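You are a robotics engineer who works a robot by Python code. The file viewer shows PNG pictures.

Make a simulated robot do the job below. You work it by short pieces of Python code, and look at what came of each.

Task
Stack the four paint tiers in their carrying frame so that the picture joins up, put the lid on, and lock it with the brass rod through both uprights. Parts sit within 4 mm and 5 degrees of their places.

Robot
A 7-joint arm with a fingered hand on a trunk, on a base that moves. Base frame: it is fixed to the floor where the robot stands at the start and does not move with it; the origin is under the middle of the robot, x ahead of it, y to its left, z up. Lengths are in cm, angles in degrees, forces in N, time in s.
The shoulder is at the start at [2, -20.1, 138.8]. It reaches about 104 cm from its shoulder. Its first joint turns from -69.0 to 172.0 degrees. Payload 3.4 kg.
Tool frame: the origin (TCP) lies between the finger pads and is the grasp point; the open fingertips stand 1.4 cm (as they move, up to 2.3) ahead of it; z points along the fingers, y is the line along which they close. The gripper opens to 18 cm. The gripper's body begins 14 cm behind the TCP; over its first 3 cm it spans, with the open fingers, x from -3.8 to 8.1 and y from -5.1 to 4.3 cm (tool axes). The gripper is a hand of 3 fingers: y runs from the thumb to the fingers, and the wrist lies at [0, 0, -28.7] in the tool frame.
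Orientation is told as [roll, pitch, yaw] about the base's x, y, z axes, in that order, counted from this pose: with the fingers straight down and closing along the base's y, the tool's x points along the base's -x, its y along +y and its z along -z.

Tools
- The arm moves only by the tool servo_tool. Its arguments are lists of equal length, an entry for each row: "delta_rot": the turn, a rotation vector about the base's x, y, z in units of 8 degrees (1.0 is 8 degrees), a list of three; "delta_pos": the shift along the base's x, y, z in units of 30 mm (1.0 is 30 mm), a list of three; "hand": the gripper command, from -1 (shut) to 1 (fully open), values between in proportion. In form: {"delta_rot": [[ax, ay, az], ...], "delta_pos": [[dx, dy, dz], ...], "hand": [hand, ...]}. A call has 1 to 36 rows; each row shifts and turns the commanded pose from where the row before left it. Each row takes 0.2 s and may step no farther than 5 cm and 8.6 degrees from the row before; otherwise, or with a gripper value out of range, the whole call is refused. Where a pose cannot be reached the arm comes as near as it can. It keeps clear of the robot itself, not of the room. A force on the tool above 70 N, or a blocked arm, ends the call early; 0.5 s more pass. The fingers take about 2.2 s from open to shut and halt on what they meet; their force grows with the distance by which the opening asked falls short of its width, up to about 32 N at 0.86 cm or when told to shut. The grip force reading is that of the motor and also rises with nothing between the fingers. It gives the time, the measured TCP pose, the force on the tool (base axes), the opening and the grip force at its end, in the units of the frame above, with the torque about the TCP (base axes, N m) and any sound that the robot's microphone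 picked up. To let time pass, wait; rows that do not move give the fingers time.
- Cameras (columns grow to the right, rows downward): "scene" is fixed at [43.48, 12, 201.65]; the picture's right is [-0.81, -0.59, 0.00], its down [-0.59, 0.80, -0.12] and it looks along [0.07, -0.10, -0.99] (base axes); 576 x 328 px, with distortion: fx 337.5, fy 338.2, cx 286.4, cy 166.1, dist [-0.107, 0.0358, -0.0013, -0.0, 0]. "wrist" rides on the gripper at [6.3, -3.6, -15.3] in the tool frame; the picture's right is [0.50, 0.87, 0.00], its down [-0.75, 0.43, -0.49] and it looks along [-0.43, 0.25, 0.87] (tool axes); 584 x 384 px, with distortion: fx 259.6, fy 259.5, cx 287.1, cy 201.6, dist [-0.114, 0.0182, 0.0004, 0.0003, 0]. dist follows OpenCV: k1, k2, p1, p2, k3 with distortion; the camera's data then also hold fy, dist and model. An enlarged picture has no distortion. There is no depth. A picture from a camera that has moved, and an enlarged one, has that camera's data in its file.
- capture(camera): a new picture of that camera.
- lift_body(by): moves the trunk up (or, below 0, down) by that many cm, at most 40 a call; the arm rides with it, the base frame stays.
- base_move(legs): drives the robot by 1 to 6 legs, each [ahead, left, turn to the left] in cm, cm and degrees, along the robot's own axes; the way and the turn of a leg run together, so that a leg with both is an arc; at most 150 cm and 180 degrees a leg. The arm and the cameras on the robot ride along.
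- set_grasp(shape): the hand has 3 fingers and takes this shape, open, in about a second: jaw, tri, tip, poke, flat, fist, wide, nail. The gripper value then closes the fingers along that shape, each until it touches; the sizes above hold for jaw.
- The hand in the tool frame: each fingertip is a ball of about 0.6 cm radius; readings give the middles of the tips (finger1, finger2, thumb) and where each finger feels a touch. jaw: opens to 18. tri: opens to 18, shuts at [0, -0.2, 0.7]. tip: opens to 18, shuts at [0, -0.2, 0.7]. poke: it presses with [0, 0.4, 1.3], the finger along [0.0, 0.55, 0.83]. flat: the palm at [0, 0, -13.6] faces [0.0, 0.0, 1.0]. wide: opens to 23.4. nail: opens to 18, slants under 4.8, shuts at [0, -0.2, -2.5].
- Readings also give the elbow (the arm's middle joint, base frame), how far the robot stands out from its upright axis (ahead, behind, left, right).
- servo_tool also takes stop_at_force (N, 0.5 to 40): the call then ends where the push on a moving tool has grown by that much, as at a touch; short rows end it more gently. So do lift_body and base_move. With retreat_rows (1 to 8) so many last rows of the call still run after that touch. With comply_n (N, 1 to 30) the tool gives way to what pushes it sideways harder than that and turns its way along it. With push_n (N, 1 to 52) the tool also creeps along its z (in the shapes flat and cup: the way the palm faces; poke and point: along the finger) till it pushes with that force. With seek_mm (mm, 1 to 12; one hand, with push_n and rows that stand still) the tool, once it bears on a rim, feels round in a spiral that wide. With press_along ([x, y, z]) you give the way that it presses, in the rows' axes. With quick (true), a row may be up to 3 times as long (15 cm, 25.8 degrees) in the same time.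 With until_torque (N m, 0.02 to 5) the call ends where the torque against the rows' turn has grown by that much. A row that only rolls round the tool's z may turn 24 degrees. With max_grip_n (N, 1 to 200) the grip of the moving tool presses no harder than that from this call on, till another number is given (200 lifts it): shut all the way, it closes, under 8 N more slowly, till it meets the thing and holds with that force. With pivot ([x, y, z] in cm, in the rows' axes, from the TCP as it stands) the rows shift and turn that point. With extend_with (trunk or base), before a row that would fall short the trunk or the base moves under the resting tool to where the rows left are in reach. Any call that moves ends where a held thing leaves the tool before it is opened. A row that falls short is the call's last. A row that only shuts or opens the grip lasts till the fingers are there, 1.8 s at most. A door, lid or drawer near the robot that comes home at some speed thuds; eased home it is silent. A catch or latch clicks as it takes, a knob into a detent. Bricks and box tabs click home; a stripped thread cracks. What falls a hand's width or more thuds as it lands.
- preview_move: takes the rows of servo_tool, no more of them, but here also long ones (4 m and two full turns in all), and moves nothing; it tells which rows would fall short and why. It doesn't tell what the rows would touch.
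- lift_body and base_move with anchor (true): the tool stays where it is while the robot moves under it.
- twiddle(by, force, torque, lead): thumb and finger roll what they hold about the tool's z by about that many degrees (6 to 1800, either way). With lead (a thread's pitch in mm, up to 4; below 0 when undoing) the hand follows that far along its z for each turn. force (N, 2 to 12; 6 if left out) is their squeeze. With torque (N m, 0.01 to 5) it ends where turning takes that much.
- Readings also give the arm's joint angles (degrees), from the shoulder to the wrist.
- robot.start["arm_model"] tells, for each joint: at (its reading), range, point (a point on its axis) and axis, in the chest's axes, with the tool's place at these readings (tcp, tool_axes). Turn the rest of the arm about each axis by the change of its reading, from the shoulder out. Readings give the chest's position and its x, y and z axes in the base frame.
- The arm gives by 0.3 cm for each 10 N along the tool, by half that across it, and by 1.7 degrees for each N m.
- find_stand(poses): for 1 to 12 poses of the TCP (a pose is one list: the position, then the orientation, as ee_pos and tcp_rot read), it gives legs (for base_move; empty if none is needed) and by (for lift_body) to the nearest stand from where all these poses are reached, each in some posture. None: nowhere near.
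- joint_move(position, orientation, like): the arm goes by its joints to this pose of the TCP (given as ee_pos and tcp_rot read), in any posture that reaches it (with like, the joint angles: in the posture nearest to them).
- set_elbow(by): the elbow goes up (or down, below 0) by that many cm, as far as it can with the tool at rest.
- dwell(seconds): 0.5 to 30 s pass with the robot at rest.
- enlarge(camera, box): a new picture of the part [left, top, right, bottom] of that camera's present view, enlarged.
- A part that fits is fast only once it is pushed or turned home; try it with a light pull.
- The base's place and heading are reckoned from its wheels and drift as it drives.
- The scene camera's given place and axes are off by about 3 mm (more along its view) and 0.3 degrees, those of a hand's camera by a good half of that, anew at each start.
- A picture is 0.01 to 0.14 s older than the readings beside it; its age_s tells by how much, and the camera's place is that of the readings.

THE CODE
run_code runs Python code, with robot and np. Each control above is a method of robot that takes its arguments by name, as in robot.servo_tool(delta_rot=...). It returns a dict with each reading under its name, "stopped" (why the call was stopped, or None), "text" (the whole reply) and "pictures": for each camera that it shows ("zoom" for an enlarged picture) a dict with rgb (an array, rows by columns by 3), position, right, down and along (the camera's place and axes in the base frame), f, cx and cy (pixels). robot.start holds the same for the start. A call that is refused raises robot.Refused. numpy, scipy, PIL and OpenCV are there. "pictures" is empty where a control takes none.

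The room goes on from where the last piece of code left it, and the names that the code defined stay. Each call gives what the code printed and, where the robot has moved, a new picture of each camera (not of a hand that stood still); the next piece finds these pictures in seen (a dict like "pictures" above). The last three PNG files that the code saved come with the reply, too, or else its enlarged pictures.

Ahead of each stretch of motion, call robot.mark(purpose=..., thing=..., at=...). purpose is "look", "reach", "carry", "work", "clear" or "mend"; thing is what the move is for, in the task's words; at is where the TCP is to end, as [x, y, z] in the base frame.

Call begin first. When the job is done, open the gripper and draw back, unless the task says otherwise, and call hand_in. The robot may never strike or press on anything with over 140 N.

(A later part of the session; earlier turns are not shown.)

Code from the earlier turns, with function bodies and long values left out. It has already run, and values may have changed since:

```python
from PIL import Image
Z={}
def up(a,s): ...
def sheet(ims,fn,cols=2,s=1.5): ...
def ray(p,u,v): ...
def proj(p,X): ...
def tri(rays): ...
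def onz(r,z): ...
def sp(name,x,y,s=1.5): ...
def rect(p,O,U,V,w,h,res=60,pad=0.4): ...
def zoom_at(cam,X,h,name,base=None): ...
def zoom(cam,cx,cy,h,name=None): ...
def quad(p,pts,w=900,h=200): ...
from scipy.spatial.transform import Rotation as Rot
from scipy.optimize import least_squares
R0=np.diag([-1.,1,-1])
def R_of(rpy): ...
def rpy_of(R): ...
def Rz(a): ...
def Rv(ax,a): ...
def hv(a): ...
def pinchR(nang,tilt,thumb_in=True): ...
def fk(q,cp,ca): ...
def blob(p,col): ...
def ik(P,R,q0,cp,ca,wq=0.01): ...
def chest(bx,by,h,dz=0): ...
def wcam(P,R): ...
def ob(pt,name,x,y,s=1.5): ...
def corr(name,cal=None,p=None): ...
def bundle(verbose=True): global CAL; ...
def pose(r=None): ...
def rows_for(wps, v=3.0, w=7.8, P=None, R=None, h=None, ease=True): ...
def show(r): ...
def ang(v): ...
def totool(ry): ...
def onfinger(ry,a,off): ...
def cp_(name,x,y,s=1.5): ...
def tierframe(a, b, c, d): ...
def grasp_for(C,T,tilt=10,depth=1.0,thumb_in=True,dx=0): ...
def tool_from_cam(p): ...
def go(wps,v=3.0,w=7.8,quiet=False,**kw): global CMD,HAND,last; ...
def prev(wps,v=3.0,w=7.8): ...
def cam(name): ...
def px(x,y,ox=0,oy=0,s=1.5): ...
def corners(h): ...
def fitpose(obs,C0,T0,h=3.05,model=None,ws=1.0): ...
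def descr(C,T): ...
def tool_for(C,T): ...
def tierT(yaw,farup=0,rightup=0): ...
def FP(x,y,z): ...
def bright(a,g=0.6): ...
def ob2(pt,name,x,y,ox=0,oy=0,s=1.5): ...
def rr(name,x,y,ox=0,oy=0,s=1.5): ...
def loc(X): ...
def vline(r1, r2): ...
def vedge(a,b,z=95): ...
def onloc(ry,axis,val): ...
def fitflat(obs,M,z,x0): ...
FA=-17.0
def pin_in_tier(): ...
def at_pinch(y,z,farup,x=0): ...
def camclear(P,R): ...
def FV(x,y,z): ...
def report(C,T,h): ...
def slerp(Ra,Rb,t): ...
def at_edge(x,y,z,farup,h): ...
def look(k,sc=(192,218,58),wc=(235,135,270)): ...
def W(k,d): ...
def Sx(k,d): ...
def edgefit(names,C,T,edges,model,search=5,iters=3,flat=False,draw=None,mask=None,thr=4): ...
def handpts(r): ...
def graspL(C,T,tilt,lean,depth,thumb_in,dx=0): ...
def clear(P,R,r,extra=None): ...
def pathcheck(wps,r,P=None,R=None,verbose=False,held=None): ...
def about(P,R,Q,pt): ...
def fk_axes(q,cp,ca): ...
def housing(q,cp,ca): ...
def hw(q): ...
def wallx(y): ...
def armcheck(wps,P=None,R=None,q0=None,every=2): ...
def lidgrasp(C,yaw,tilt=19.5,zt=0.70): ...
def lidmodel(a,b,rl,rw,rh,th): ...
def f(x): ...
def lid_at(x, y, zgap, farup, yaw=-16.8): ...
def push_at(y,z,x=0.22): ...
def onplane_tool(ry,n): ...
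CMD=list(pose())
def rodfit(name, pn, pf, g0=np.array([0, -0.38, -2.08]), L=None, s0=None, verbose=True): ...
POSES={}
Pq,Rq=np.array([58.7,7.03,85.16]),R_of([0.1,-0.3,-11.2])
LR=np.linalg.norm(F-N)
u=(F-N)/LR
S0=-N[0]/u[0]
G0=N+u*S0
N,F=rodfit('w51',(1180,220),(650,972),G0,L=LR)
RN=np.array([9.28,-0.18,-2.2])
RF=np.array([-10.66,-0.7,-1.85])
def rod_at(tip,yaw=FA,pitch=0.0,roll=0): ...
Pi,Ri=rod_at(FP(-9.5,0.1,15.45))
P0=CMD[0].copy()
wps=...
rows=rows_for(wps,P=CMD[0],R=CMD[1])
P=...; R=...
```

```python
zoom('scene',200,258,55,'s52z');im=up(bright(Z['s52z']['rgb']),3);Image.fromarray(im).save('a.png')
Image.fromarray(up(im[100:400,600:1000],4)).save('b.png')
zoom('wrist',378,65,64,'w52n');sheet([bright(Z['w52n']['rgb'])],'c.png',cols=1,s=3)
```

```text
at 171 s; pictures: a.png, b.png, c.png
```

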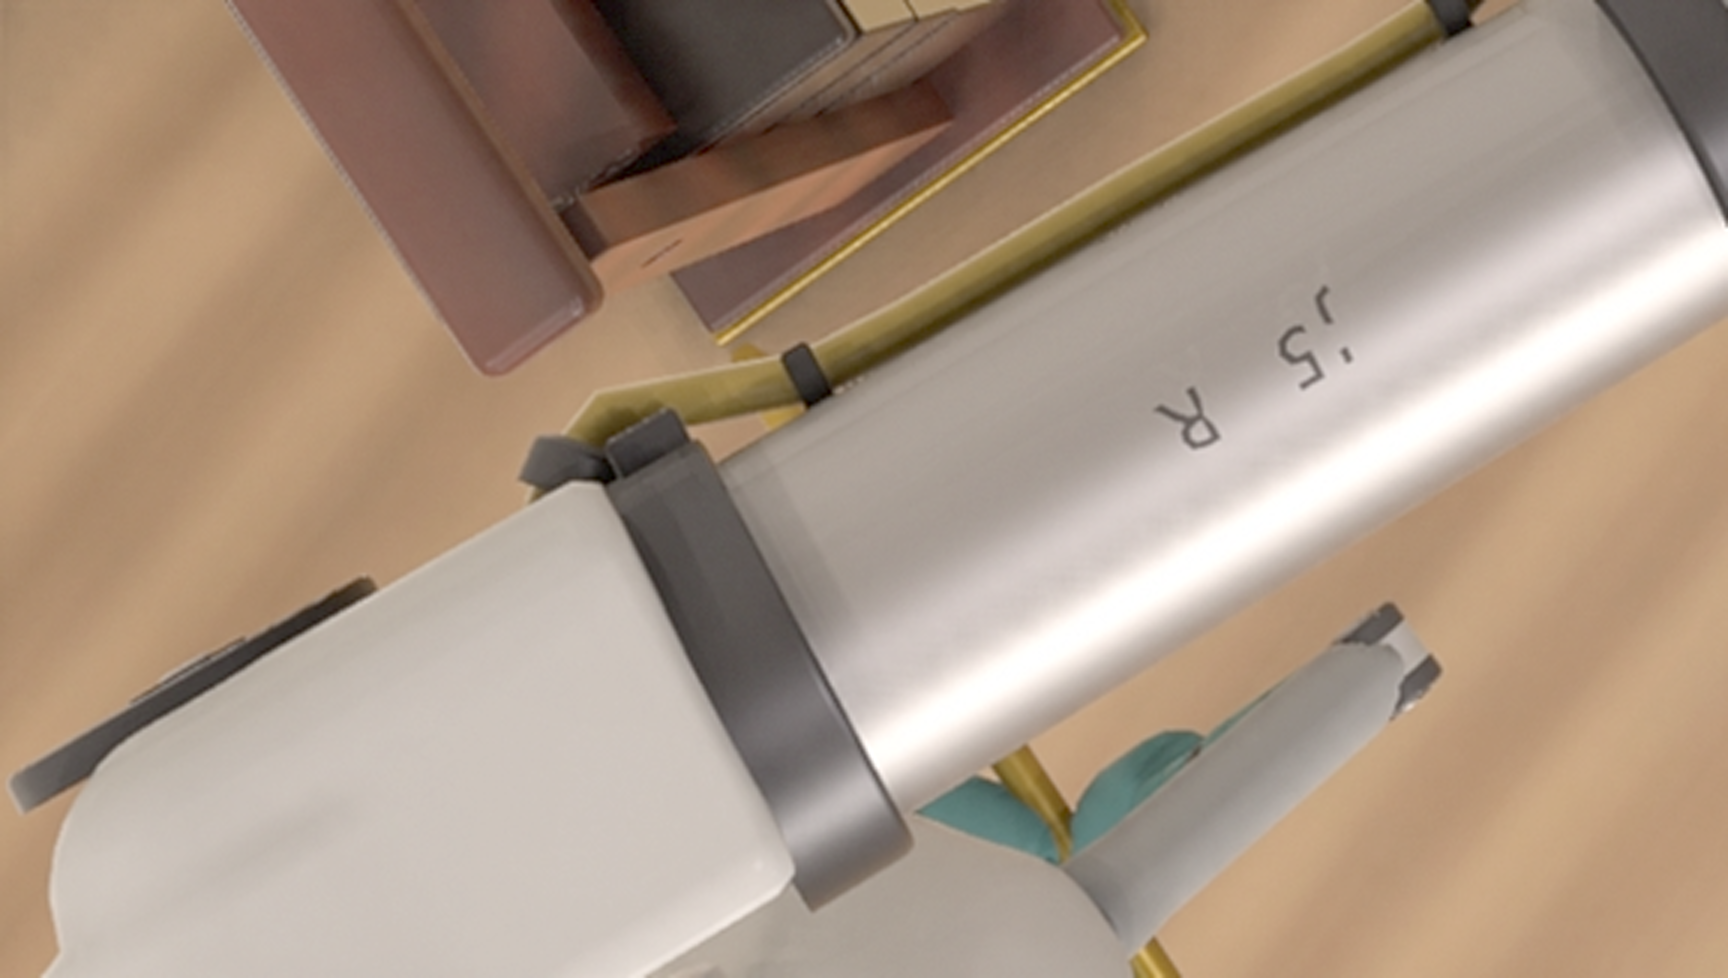

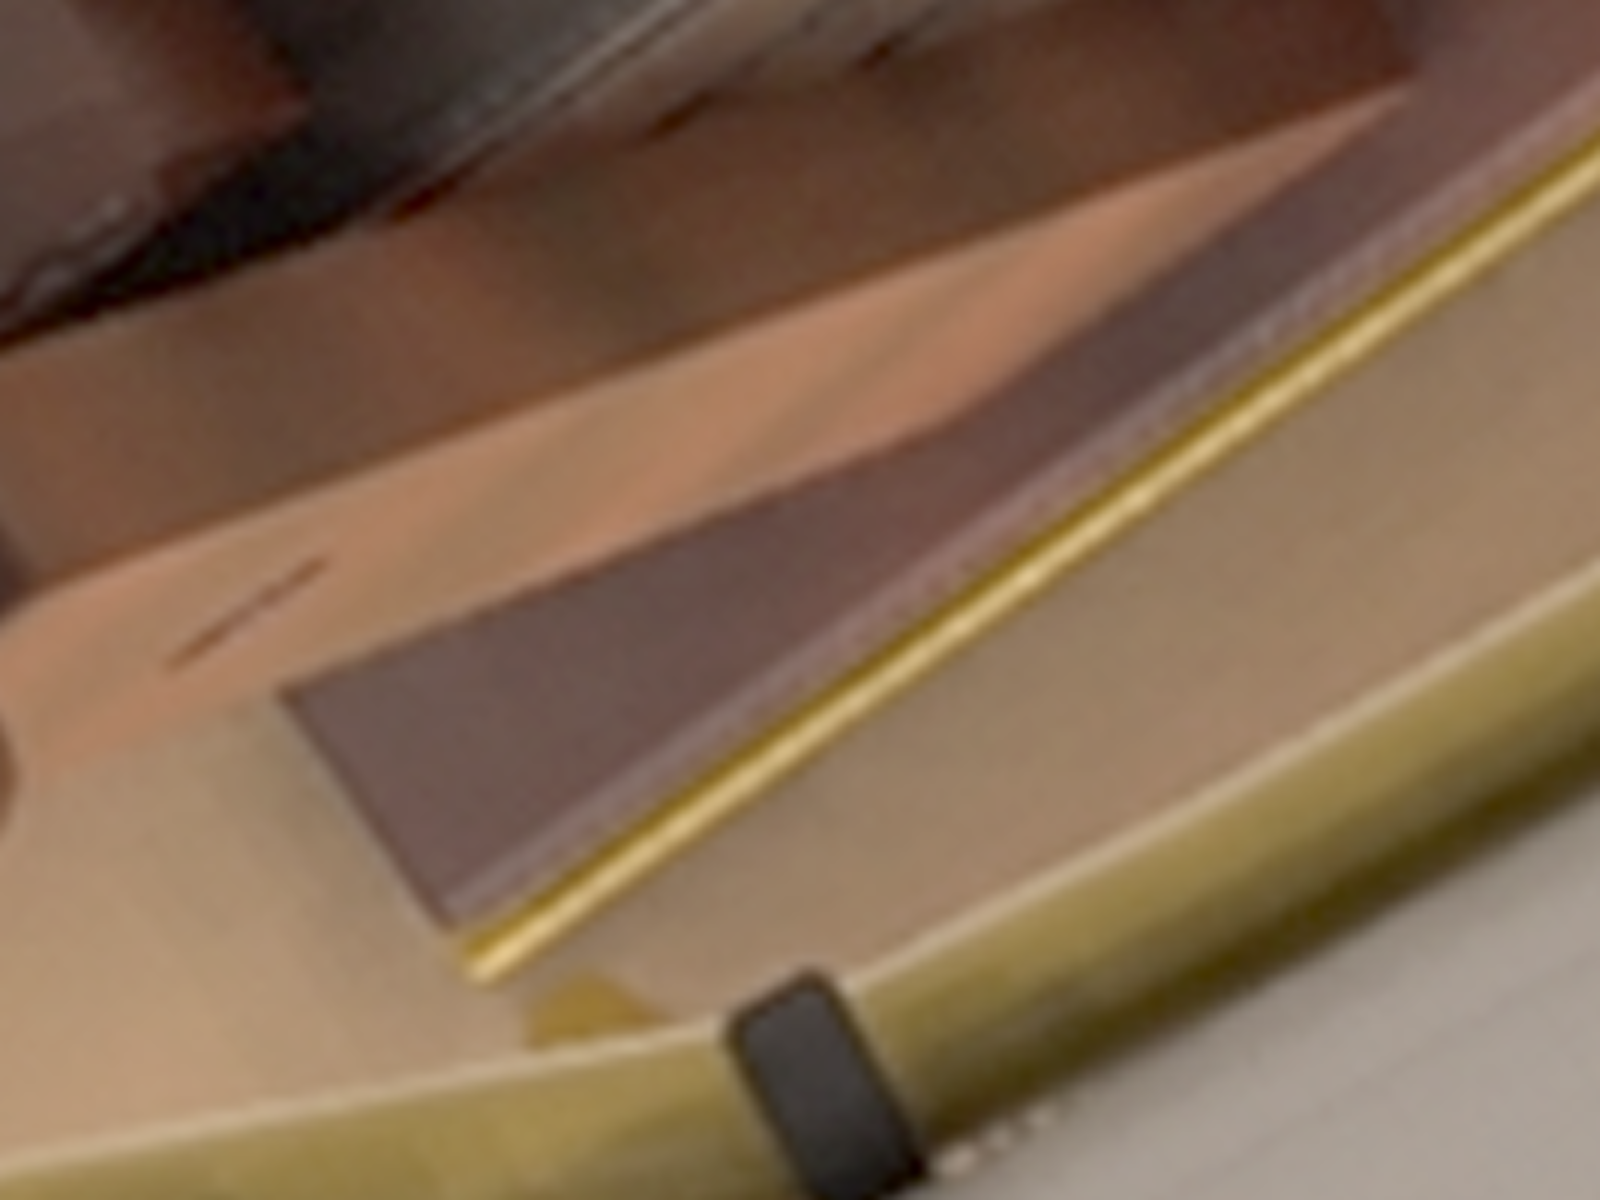

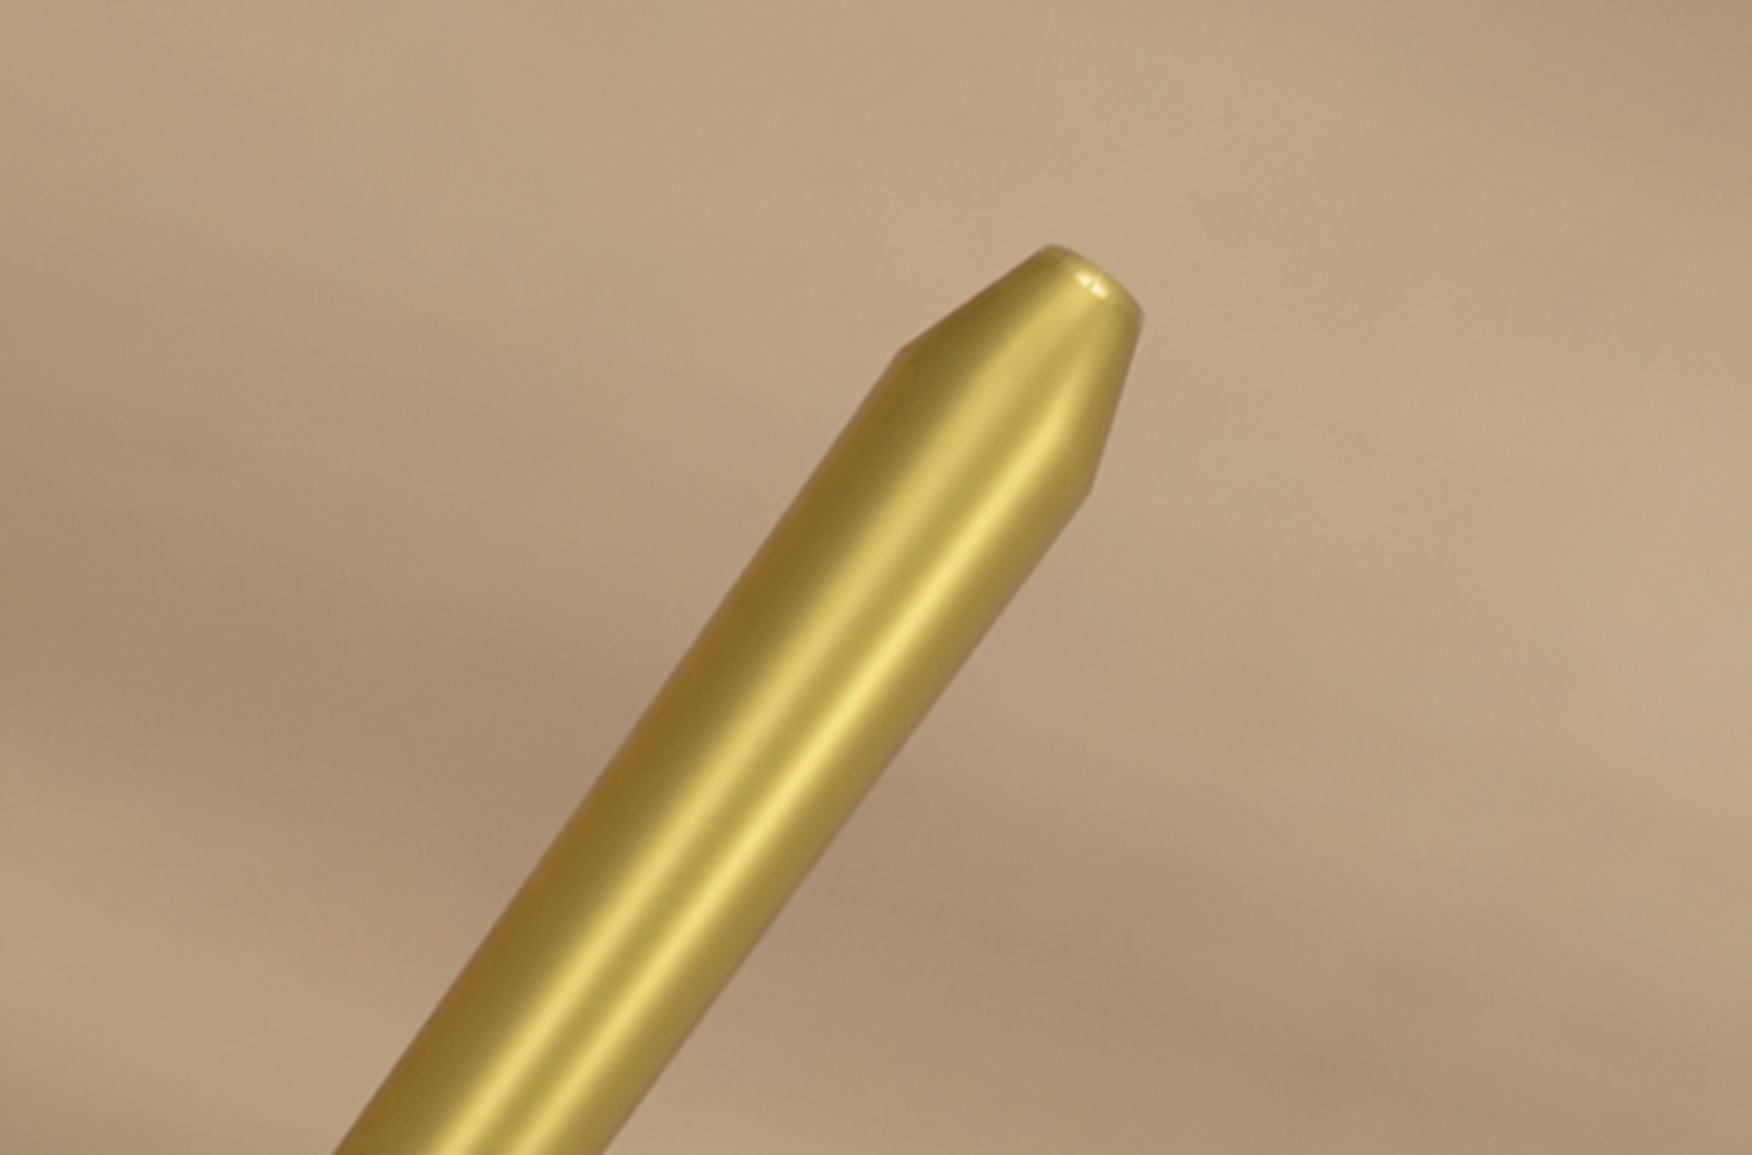

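```python
tw=rr('w52z',883,517,s=3);ts=rr('s52z',740,346,s=3);hw=rr('w52z',712,817,s=3);hs=rr('s52z',661.3,253.8,s=3);nw=rr('w52n',1097,282,s=3)
Tt,e1=tri([tw,ts]);Hh,e2=tri([hw,hs]);print('tip',loc(Tt),e1,'hole',loc(Hh),e2,'d',loc(Hh)-loc(Tt))
P,R=pose();print('model tip',loc(P+R@RF),'rear',loc(P+R@RN),'grip',loc(P+R@G0))
H35=tri([hw,rr('w35',1023,1093,s=3)]);print('hole wrist-wrist',loc(H35[0]),H35[1])
for x in(-7.4,-7.55,-7.7): print(x,onloc(hw,0,x),np.linalg.norm(onloc(rr('w52z',627,805,s=3),0,x)-onloc(rr('w52z',799,830,s=3),0,x)), 'upright w',onloc(rr('w52z',425,725,s=3),0,x),onloc(rr('w52z',982,905,s=3),0,x))
for nm,v in[('s52z',(740,346)),('s52z',(785,418)),('s52z',(1012,760)),('s52z',(1150,955)),('s52',(1012,765)),('s52',(1130,948))]: print(onloc(rr(nm,*v,s=3),2,15.2))
Z['w52'];POSES['w52']=pose()
def rodfit2(rn_,rf_,**k):
    global rr
    old=rr;rs=iter([rn_,rf_]);rr=lambda *a,**b: next(rs)
    try: return rodfit('w52',(0,0),(0,0),G0,**k)
    finally: rr=old
for k in(dict(L=LR,s0=S0),dict(L=LR),dict(s0=S0)):
    N,F=rodfit2(nw,tw,**k);print('   ',loc(P+R@N),loc(P+R@F))
print('lid edge',onloc(rr('w52z',1400,1020,s=3),0,-6.35),onloc(rr('w52z',1415,890,s=3),0,-6.35))
```

```text
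tip [-9.66 -0.1  15.29] 0.05596436124732366 hole [-7.62  0.01 15.56] 0.028249040981651288 d [2.04 0.12 0.28]
model tip [-9.46  0.27 15.18] rear [-29.4    0.16  15.22] grip [-20.12   0.28  15.24]
hole wrist-wrist [-7.64  0.05 15.55] 0.03037083765486836
-7.4 [-7.4   0.08 15.42] 0.8418763561874265 upright w [-7.4  -1.34 15.5 ] [-7.4   1.47 15.36]
-7.55 [-7.55  0.05 15.52] 0.8352116535124817 upright w [-7.55 -1.35 15.6 ] [-7.55  1.43 15.46]
-7.7 [-7.7   0.03 15.63] 0.8285469508375377 upright w [-7.7  -1.37 15.7 ] [-7.7   1.4  15.56]
[-9.66 -0.14 15.2 ]
[-11.1   -0.09  15.2 ]
[-18.04  -0.05  15.2 ]
[-22.03  -0.14  15.2 ]
[-22.23  -0.01  15.2 ]
[-27.48   0.09  15.2 ]
N [ 9.25 -0.19 -2.21] F [-10.66  -0.98  -1.8 ] L 19.93 s 9.26 grip [ 0.   -0.56 -2.02] droop 1.17 yaw -2.25 [ 0.06 -0.06 -0.02 -0.11]
    [-29.37   0.15  15.22] [-9.44 -0.01 15.13]
N [ 9.22 -0.23 -2.35] F [-10.71  -0.97  -1.76] L 19.95 s 9.23 grip [ 0.   -0.57 -2.08] droop 1.70 yaw -2.10 [ 0.01 -0.06  0.  ]
    [-29.34   0.11  15.36] [-9.39  0.   15.09]
N [ 9.35 -0.07 -1.77] F [-9.92 -1.11 -2.4 ] L 19.31 s 9.37 grip [ 0.   -0.57 -2.08] droop -1.85 yaw -3.08 [ 0.01 -0.06 -0.  ]
    [-29.47   0.27  14.79] [-10.19  -0.16  15.72]
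lid edge [-6.35  4.12 14.4 ] [-6.35  4.07 13.65]
at 171 s; pictures: none, as the robot has not moved
```

```python
RN=np.array([9.25,-0.19,-2.21]);RF=np.array([-10.66,-0.98,-1.8])
Q=Rz(0.3)@Rv(FV(0,-1,0),0.2)
Pc,Rc=about(CMD[0],CMD[1],Q,RF)
go([dict(P=Pc+FV(0.8,0.11,0.27),R=Rc,n=2),dict(P=Pc+FV(1.75,0.11,0.27),n=3)],stop_at_force=2)
zoom('wrist',212,300,64,'w53z');sheet([bright(Z['w53z']['rgb'])],'a.png',cols=1,s=3)
zoom('scene',195,250,55,'s53z');sheet([bright(Z['s53z']['rgb'])],'b.png',cols=1,s=3)
P,R=pose();print('model tip',loc(P+R@RF),'rear',loc(P+R@RN))
```

```text
{'stopped': None, 'time_s': 172.9, 'ee_pos': [49.4, 42.76, 100.76], 'tcp_rot': [-0.2, -0.6, -15.3], 'contact_force': [-0.1, -0.3, -0.7], 'ft_torque': [-0.02, 0.02, 0.01], 'width': 0.5, 'grip_force': 5.2, 'fingertips': [[0.49, 0.46, -2.52], [-0.46, 0.31, -2.4], [0.01, -1.09, -2.51]], 'joint angles': [60.3, -0.5, -45.6, 61.0, -140.8, 107.1, 170.3], 'elbow': [38.23, 9.97, 121.98]}
['touch: [-, [-0.2, 0.15, -1.98], [0.0, -0.66, -2.34]]', "joints allow a turn about the tool's z of: [10.0, -350.0]"]
err [-0.08 -0.05 -0.34] [-0.02  0.63 -0.1 ]
model tip [-7.78 -0.15 15.22] rear [-27.71   0.05  15.42]
at 173 s; pictures: scene, wrist, a.png, b.png
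```

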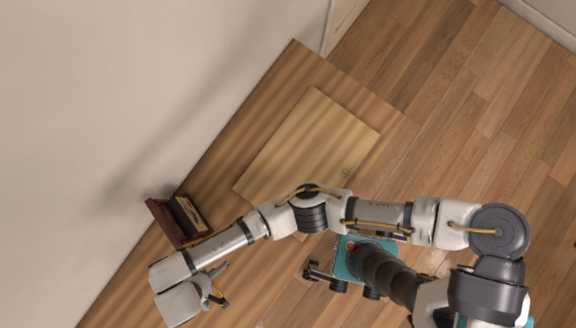

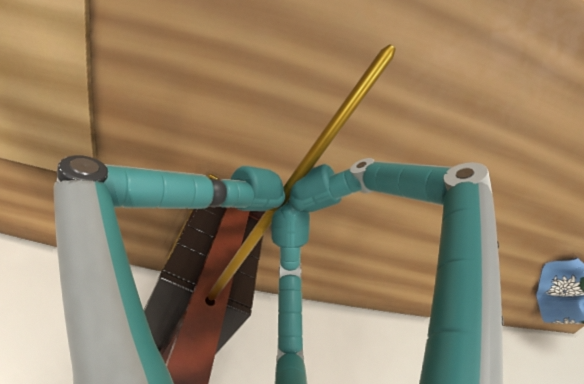

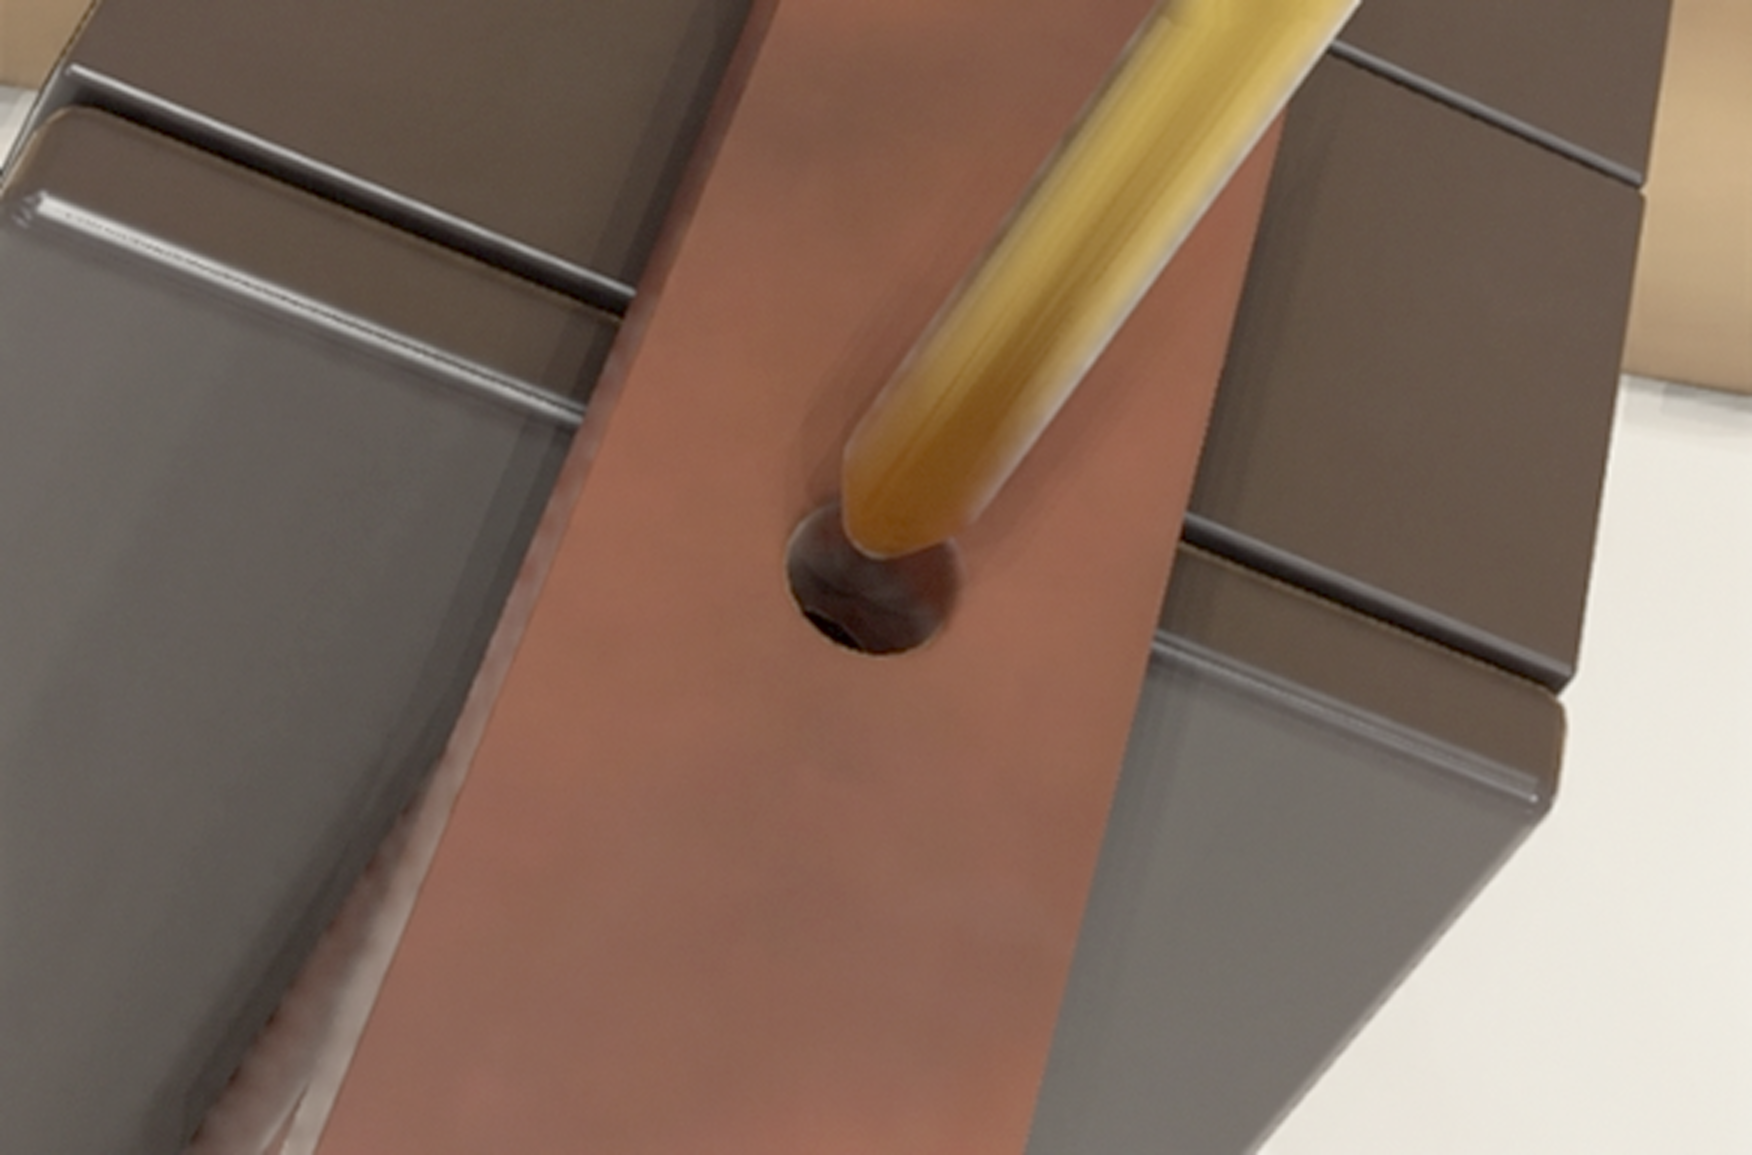

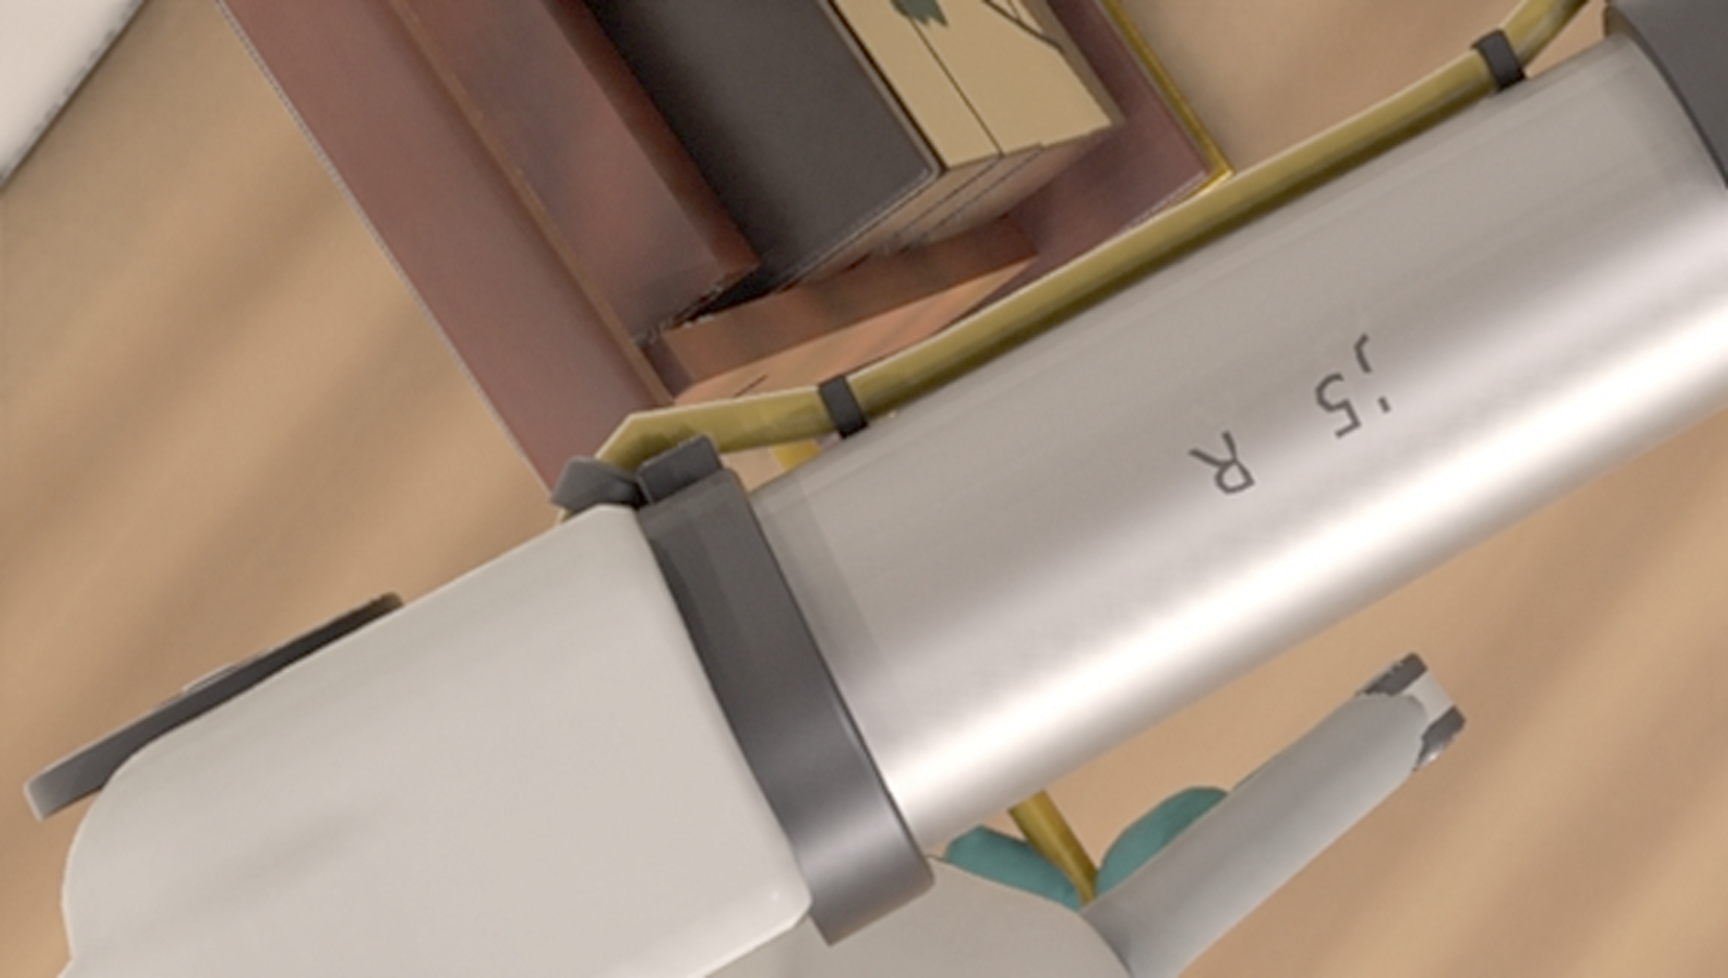

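```python
P,R=pose();tip=loc(P+R@RF)
h=onloc(rr('w53z',874,575,s=3),0,-7.4);t=onloc(rr('w53z',883,519,s=3),0,tip[0]);print(tip,t,h,h-t)
print(onloc(rr('s53z',797,456,s=3),2,15.35),onloc(rr('s53z',1035,808,s=3),2,15.42),onloc(rr('s53z',749,387,s=3),2,15.56))
```

```text
[-7.78 -0.15 15.22] [-7.78  0.04 15.4 ] [-7.4   0.16 15.4 ] [0.38 0.12 0.  ]
[-9.02 -0.06 15.35] [-16.18  -0.1   15.42] [-7.6  -0.11 15.56]
at 173 s; pictures: none, as the robot has not moved
```

```python
P0=CMD[0].copy()
go([dict(P=P0+FV(0.25,0.1,0.06),n=1),dict(P=P0+FV(3.2,0.1,0.08),n=10)],stop_at_force=2.5)
zoom('wrist',240,280,128,'w54z');sheet([bright(Z['w54z']['rgb'])],'a.png',cols=1,s=3)
zoom('scene',190,240,55,'s54z');sheet([bright(Z['s54z']['rgb'])],'b.png',cols=1,s=3)
P,R=pose();print('model tip',loc(P+R@RF),'rear',loc(P+R@RN))
```

```text
{'stopped': None, 'time_s': 175.5, 'ee_pos': [52.38, 42.07, 100.95], 'tcp_rot': [-0.2, -0.6, -15.3], 'contact_force': [0.0, 0.3, -0.9], 'ft_torque': [-0.01, 0.02, 0.01], 'width': 0.49, 'grip_force': 4.8, 'fingertips': [[0.49, 0.46, -2.52], [-0.46, 0.31, -2.4], [0.01, -1.09, -2.51]], 'joint angles': [62.2, 0.3, -44.9, 56.8, -140.5, 105.4, 166.6], 'elbow': [39.08, 9.17, 122.71]}
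['touch: [-, [-0.18, 0.02, -2.22], [0.0, -0.66, -2.26]]', "joints allow a turn about the tool's z of: [10.0, -340.0]"]
err [-0.19  0.1  -0.23] [-0.02  0.63 -0.1 ]
model tip [-4.73  0.06 15.41] rear [-24.66   0.26  15.61]
at 176 s; pictures: scene, wrist, a.png, b.png
```

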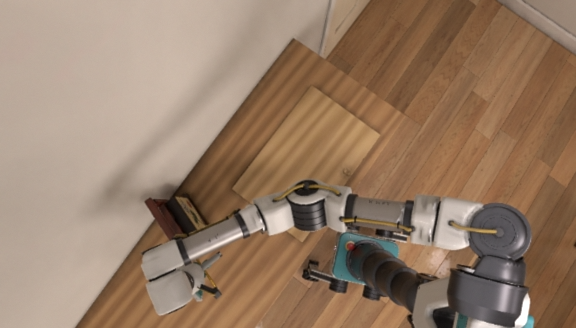

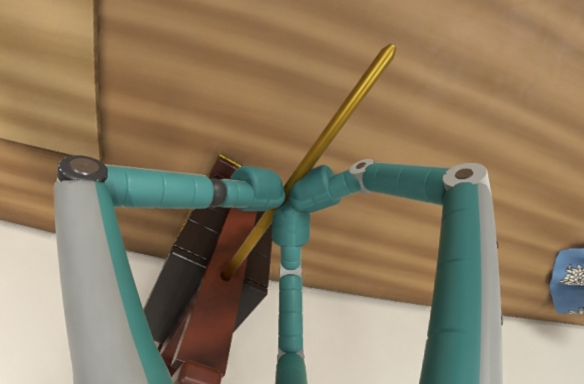

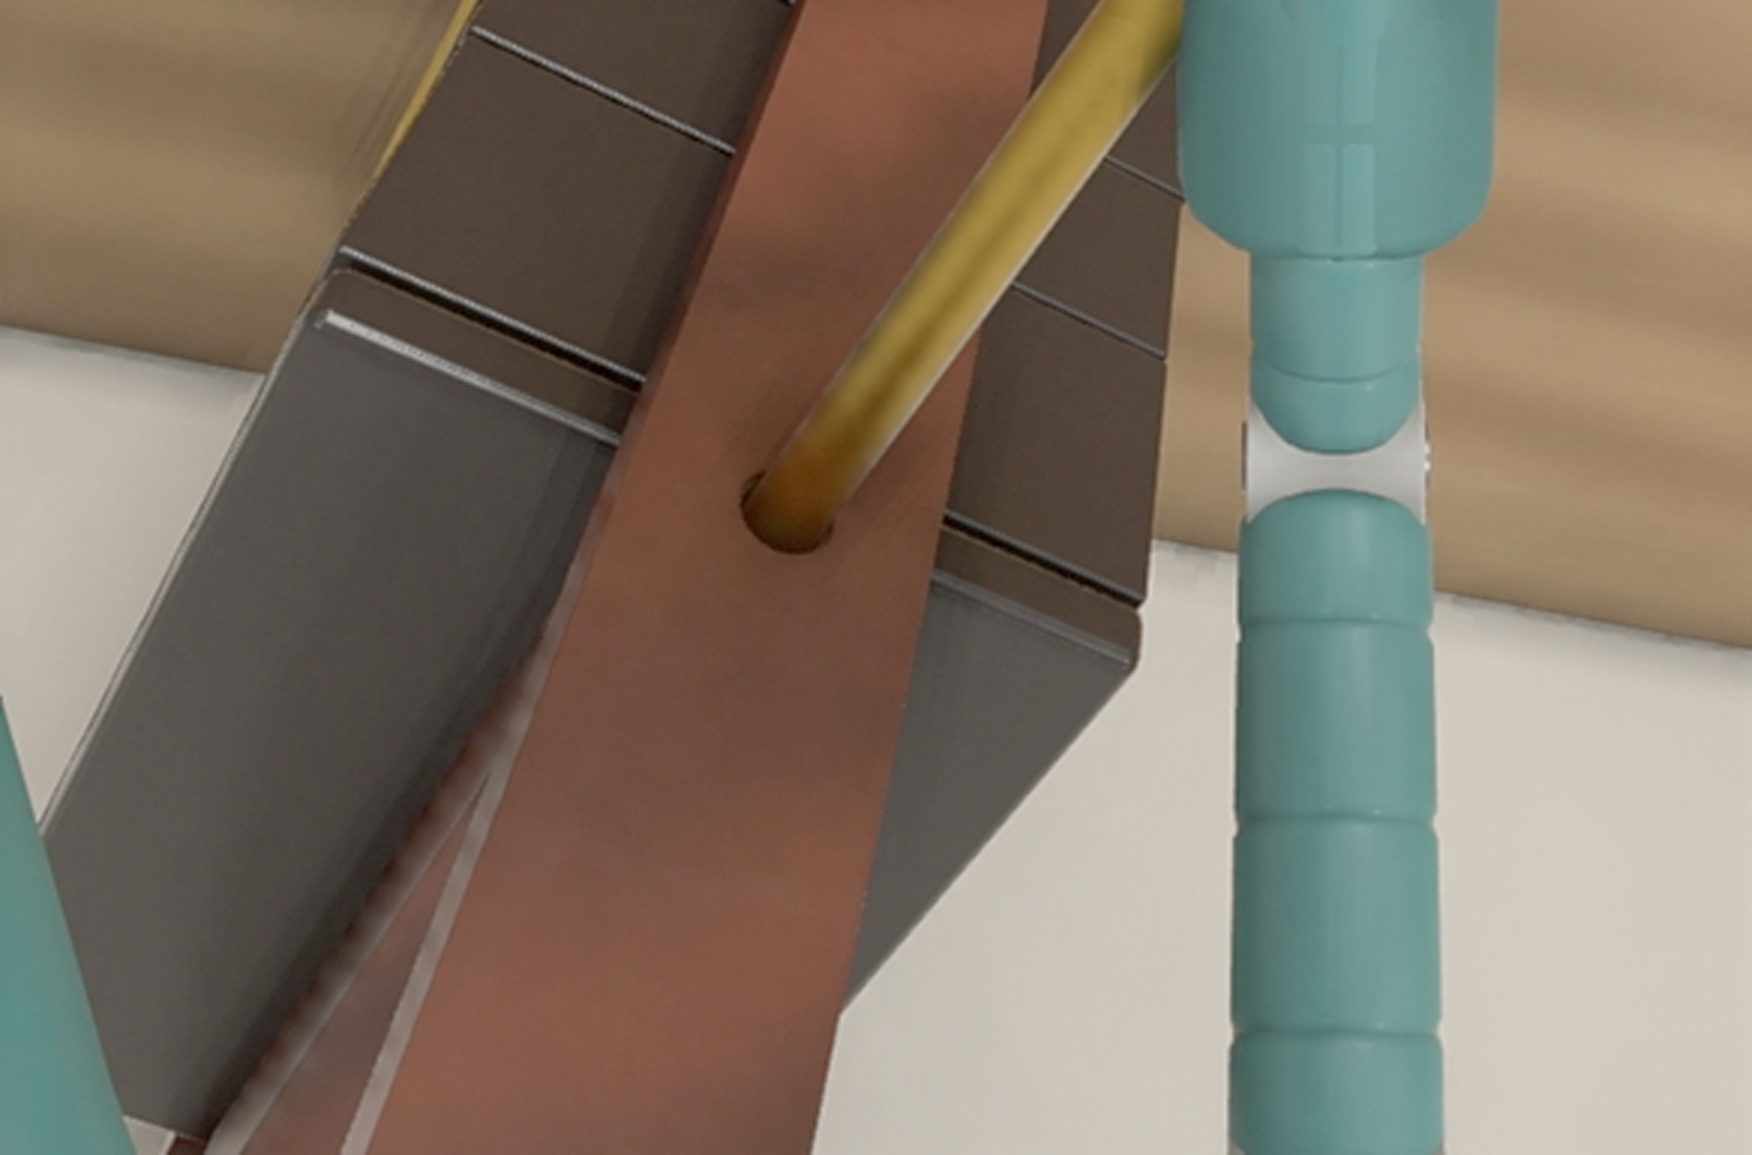

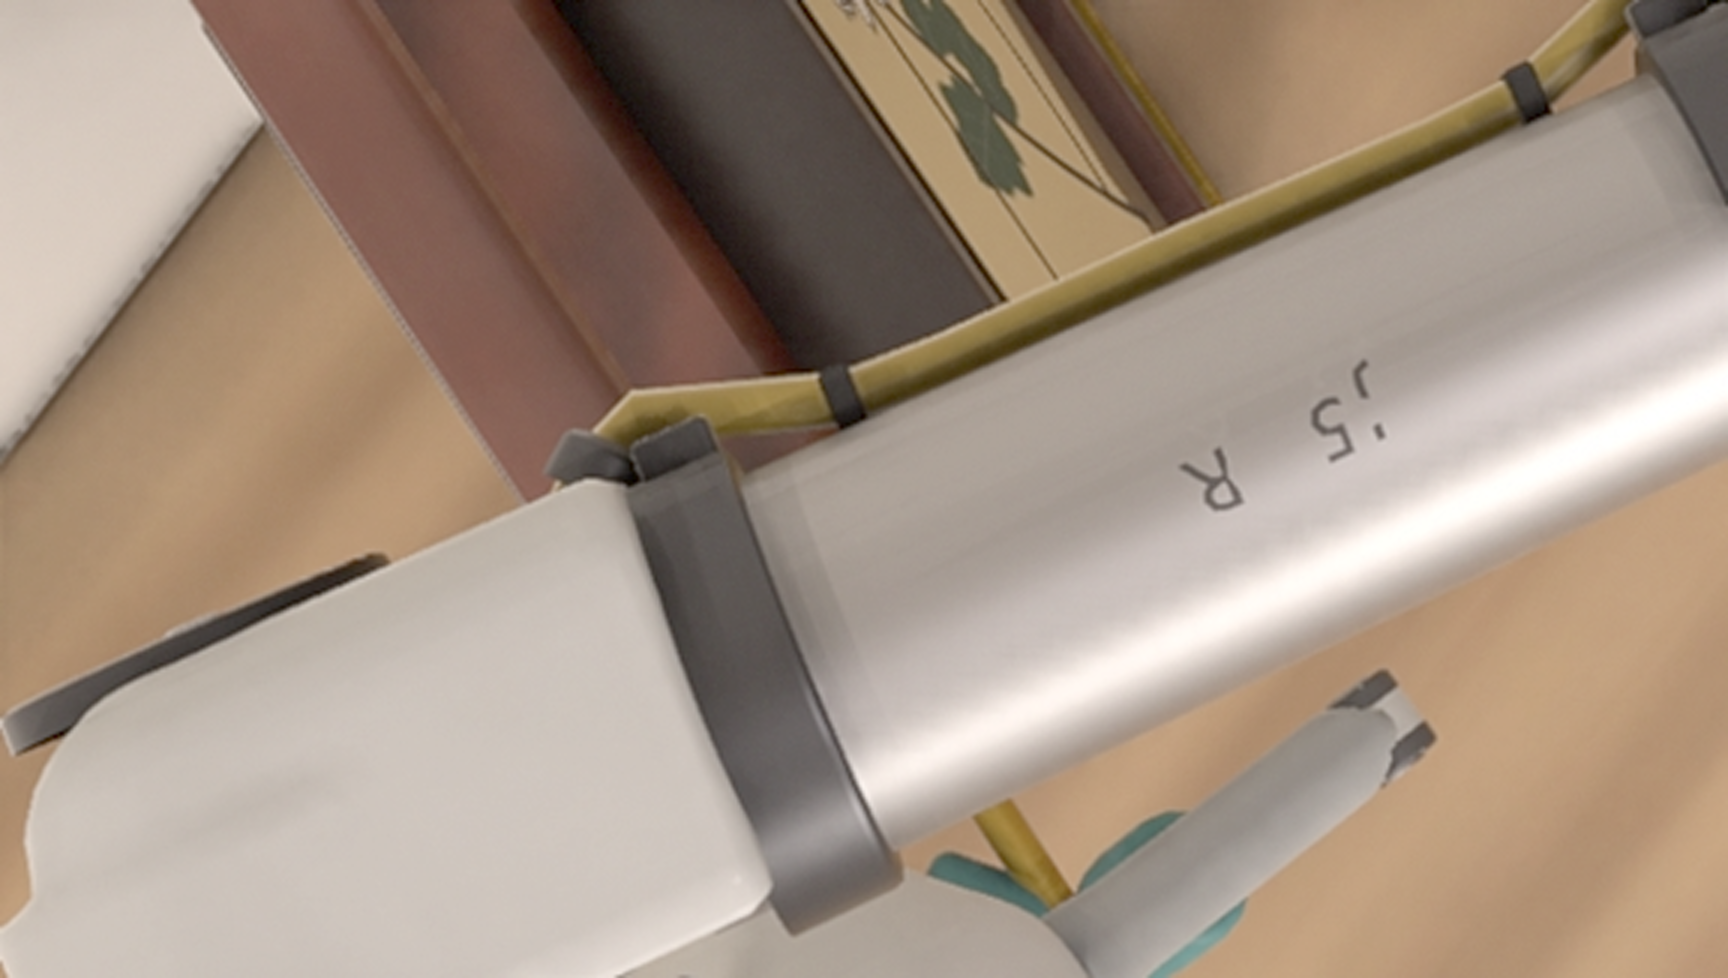

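```python
P0=CMD[0].copy()
robot.mark(purpose='work',thing='brass rod',at=[float(x) for x in P0+FV(4.1,-0.06,-0.04)])
go([dict(P=P0+FV(4.1,-0.06,-0.04),n=9)],stop_at_force=2.5)
zoom('wrist',290,190,380,'w55');sheet([bright(Z['w55']['rgb'])],'a.png',cols=1,s=3)
zoom('wrist',260,250,128,'w55z');sheet([bright(Z['w55z']['rgb'])],'b.png',cols=1,s=3)
P,R=pose();print('model tip',loc(P+R@RF),'rear',loc(P+R@RN),'tcp',loc(P))
```

```text
{'stopped': None, 'time_s': 178.0, 'ee_pos': [56.3, 40.6, 100.96], 'tcp_rot': [-0.2, -0.6, -15.3], 'contact_force': [-0.2, 0.7, -0.6], 'ft_torque': [0.0, 0.01, -0.01], 'width': 0.49, 'grip_force': 5.0, 'fingertips': [[0.49, 0.46, -2.52], [-0.46, 0.31, -2.4], [-0.03, -1.11, -2.63]], 'joint angles': [64.6, 1.2, -44.0, 50.7, -140.4, 102.8, 161.7], 'elbow': [39.71, 9.09, 124.62]}
['touch: [-, [-0.2, -0.06, -2.24], [-0.01, -0.73, -2.29]]', "joints allow a turn about the tool's z of: [20.0, -340.0]"]
err [-0.17 -0.11 -0.18] [-0.02  0.63 -0.1 ]
model tip [-0.55 -0.2  15.42] rear [-20.48   0.    15.62] tcp [-11.22   0.46  13.51]
at 178 s; pictures: scene, wrist, a.png, b.png
```

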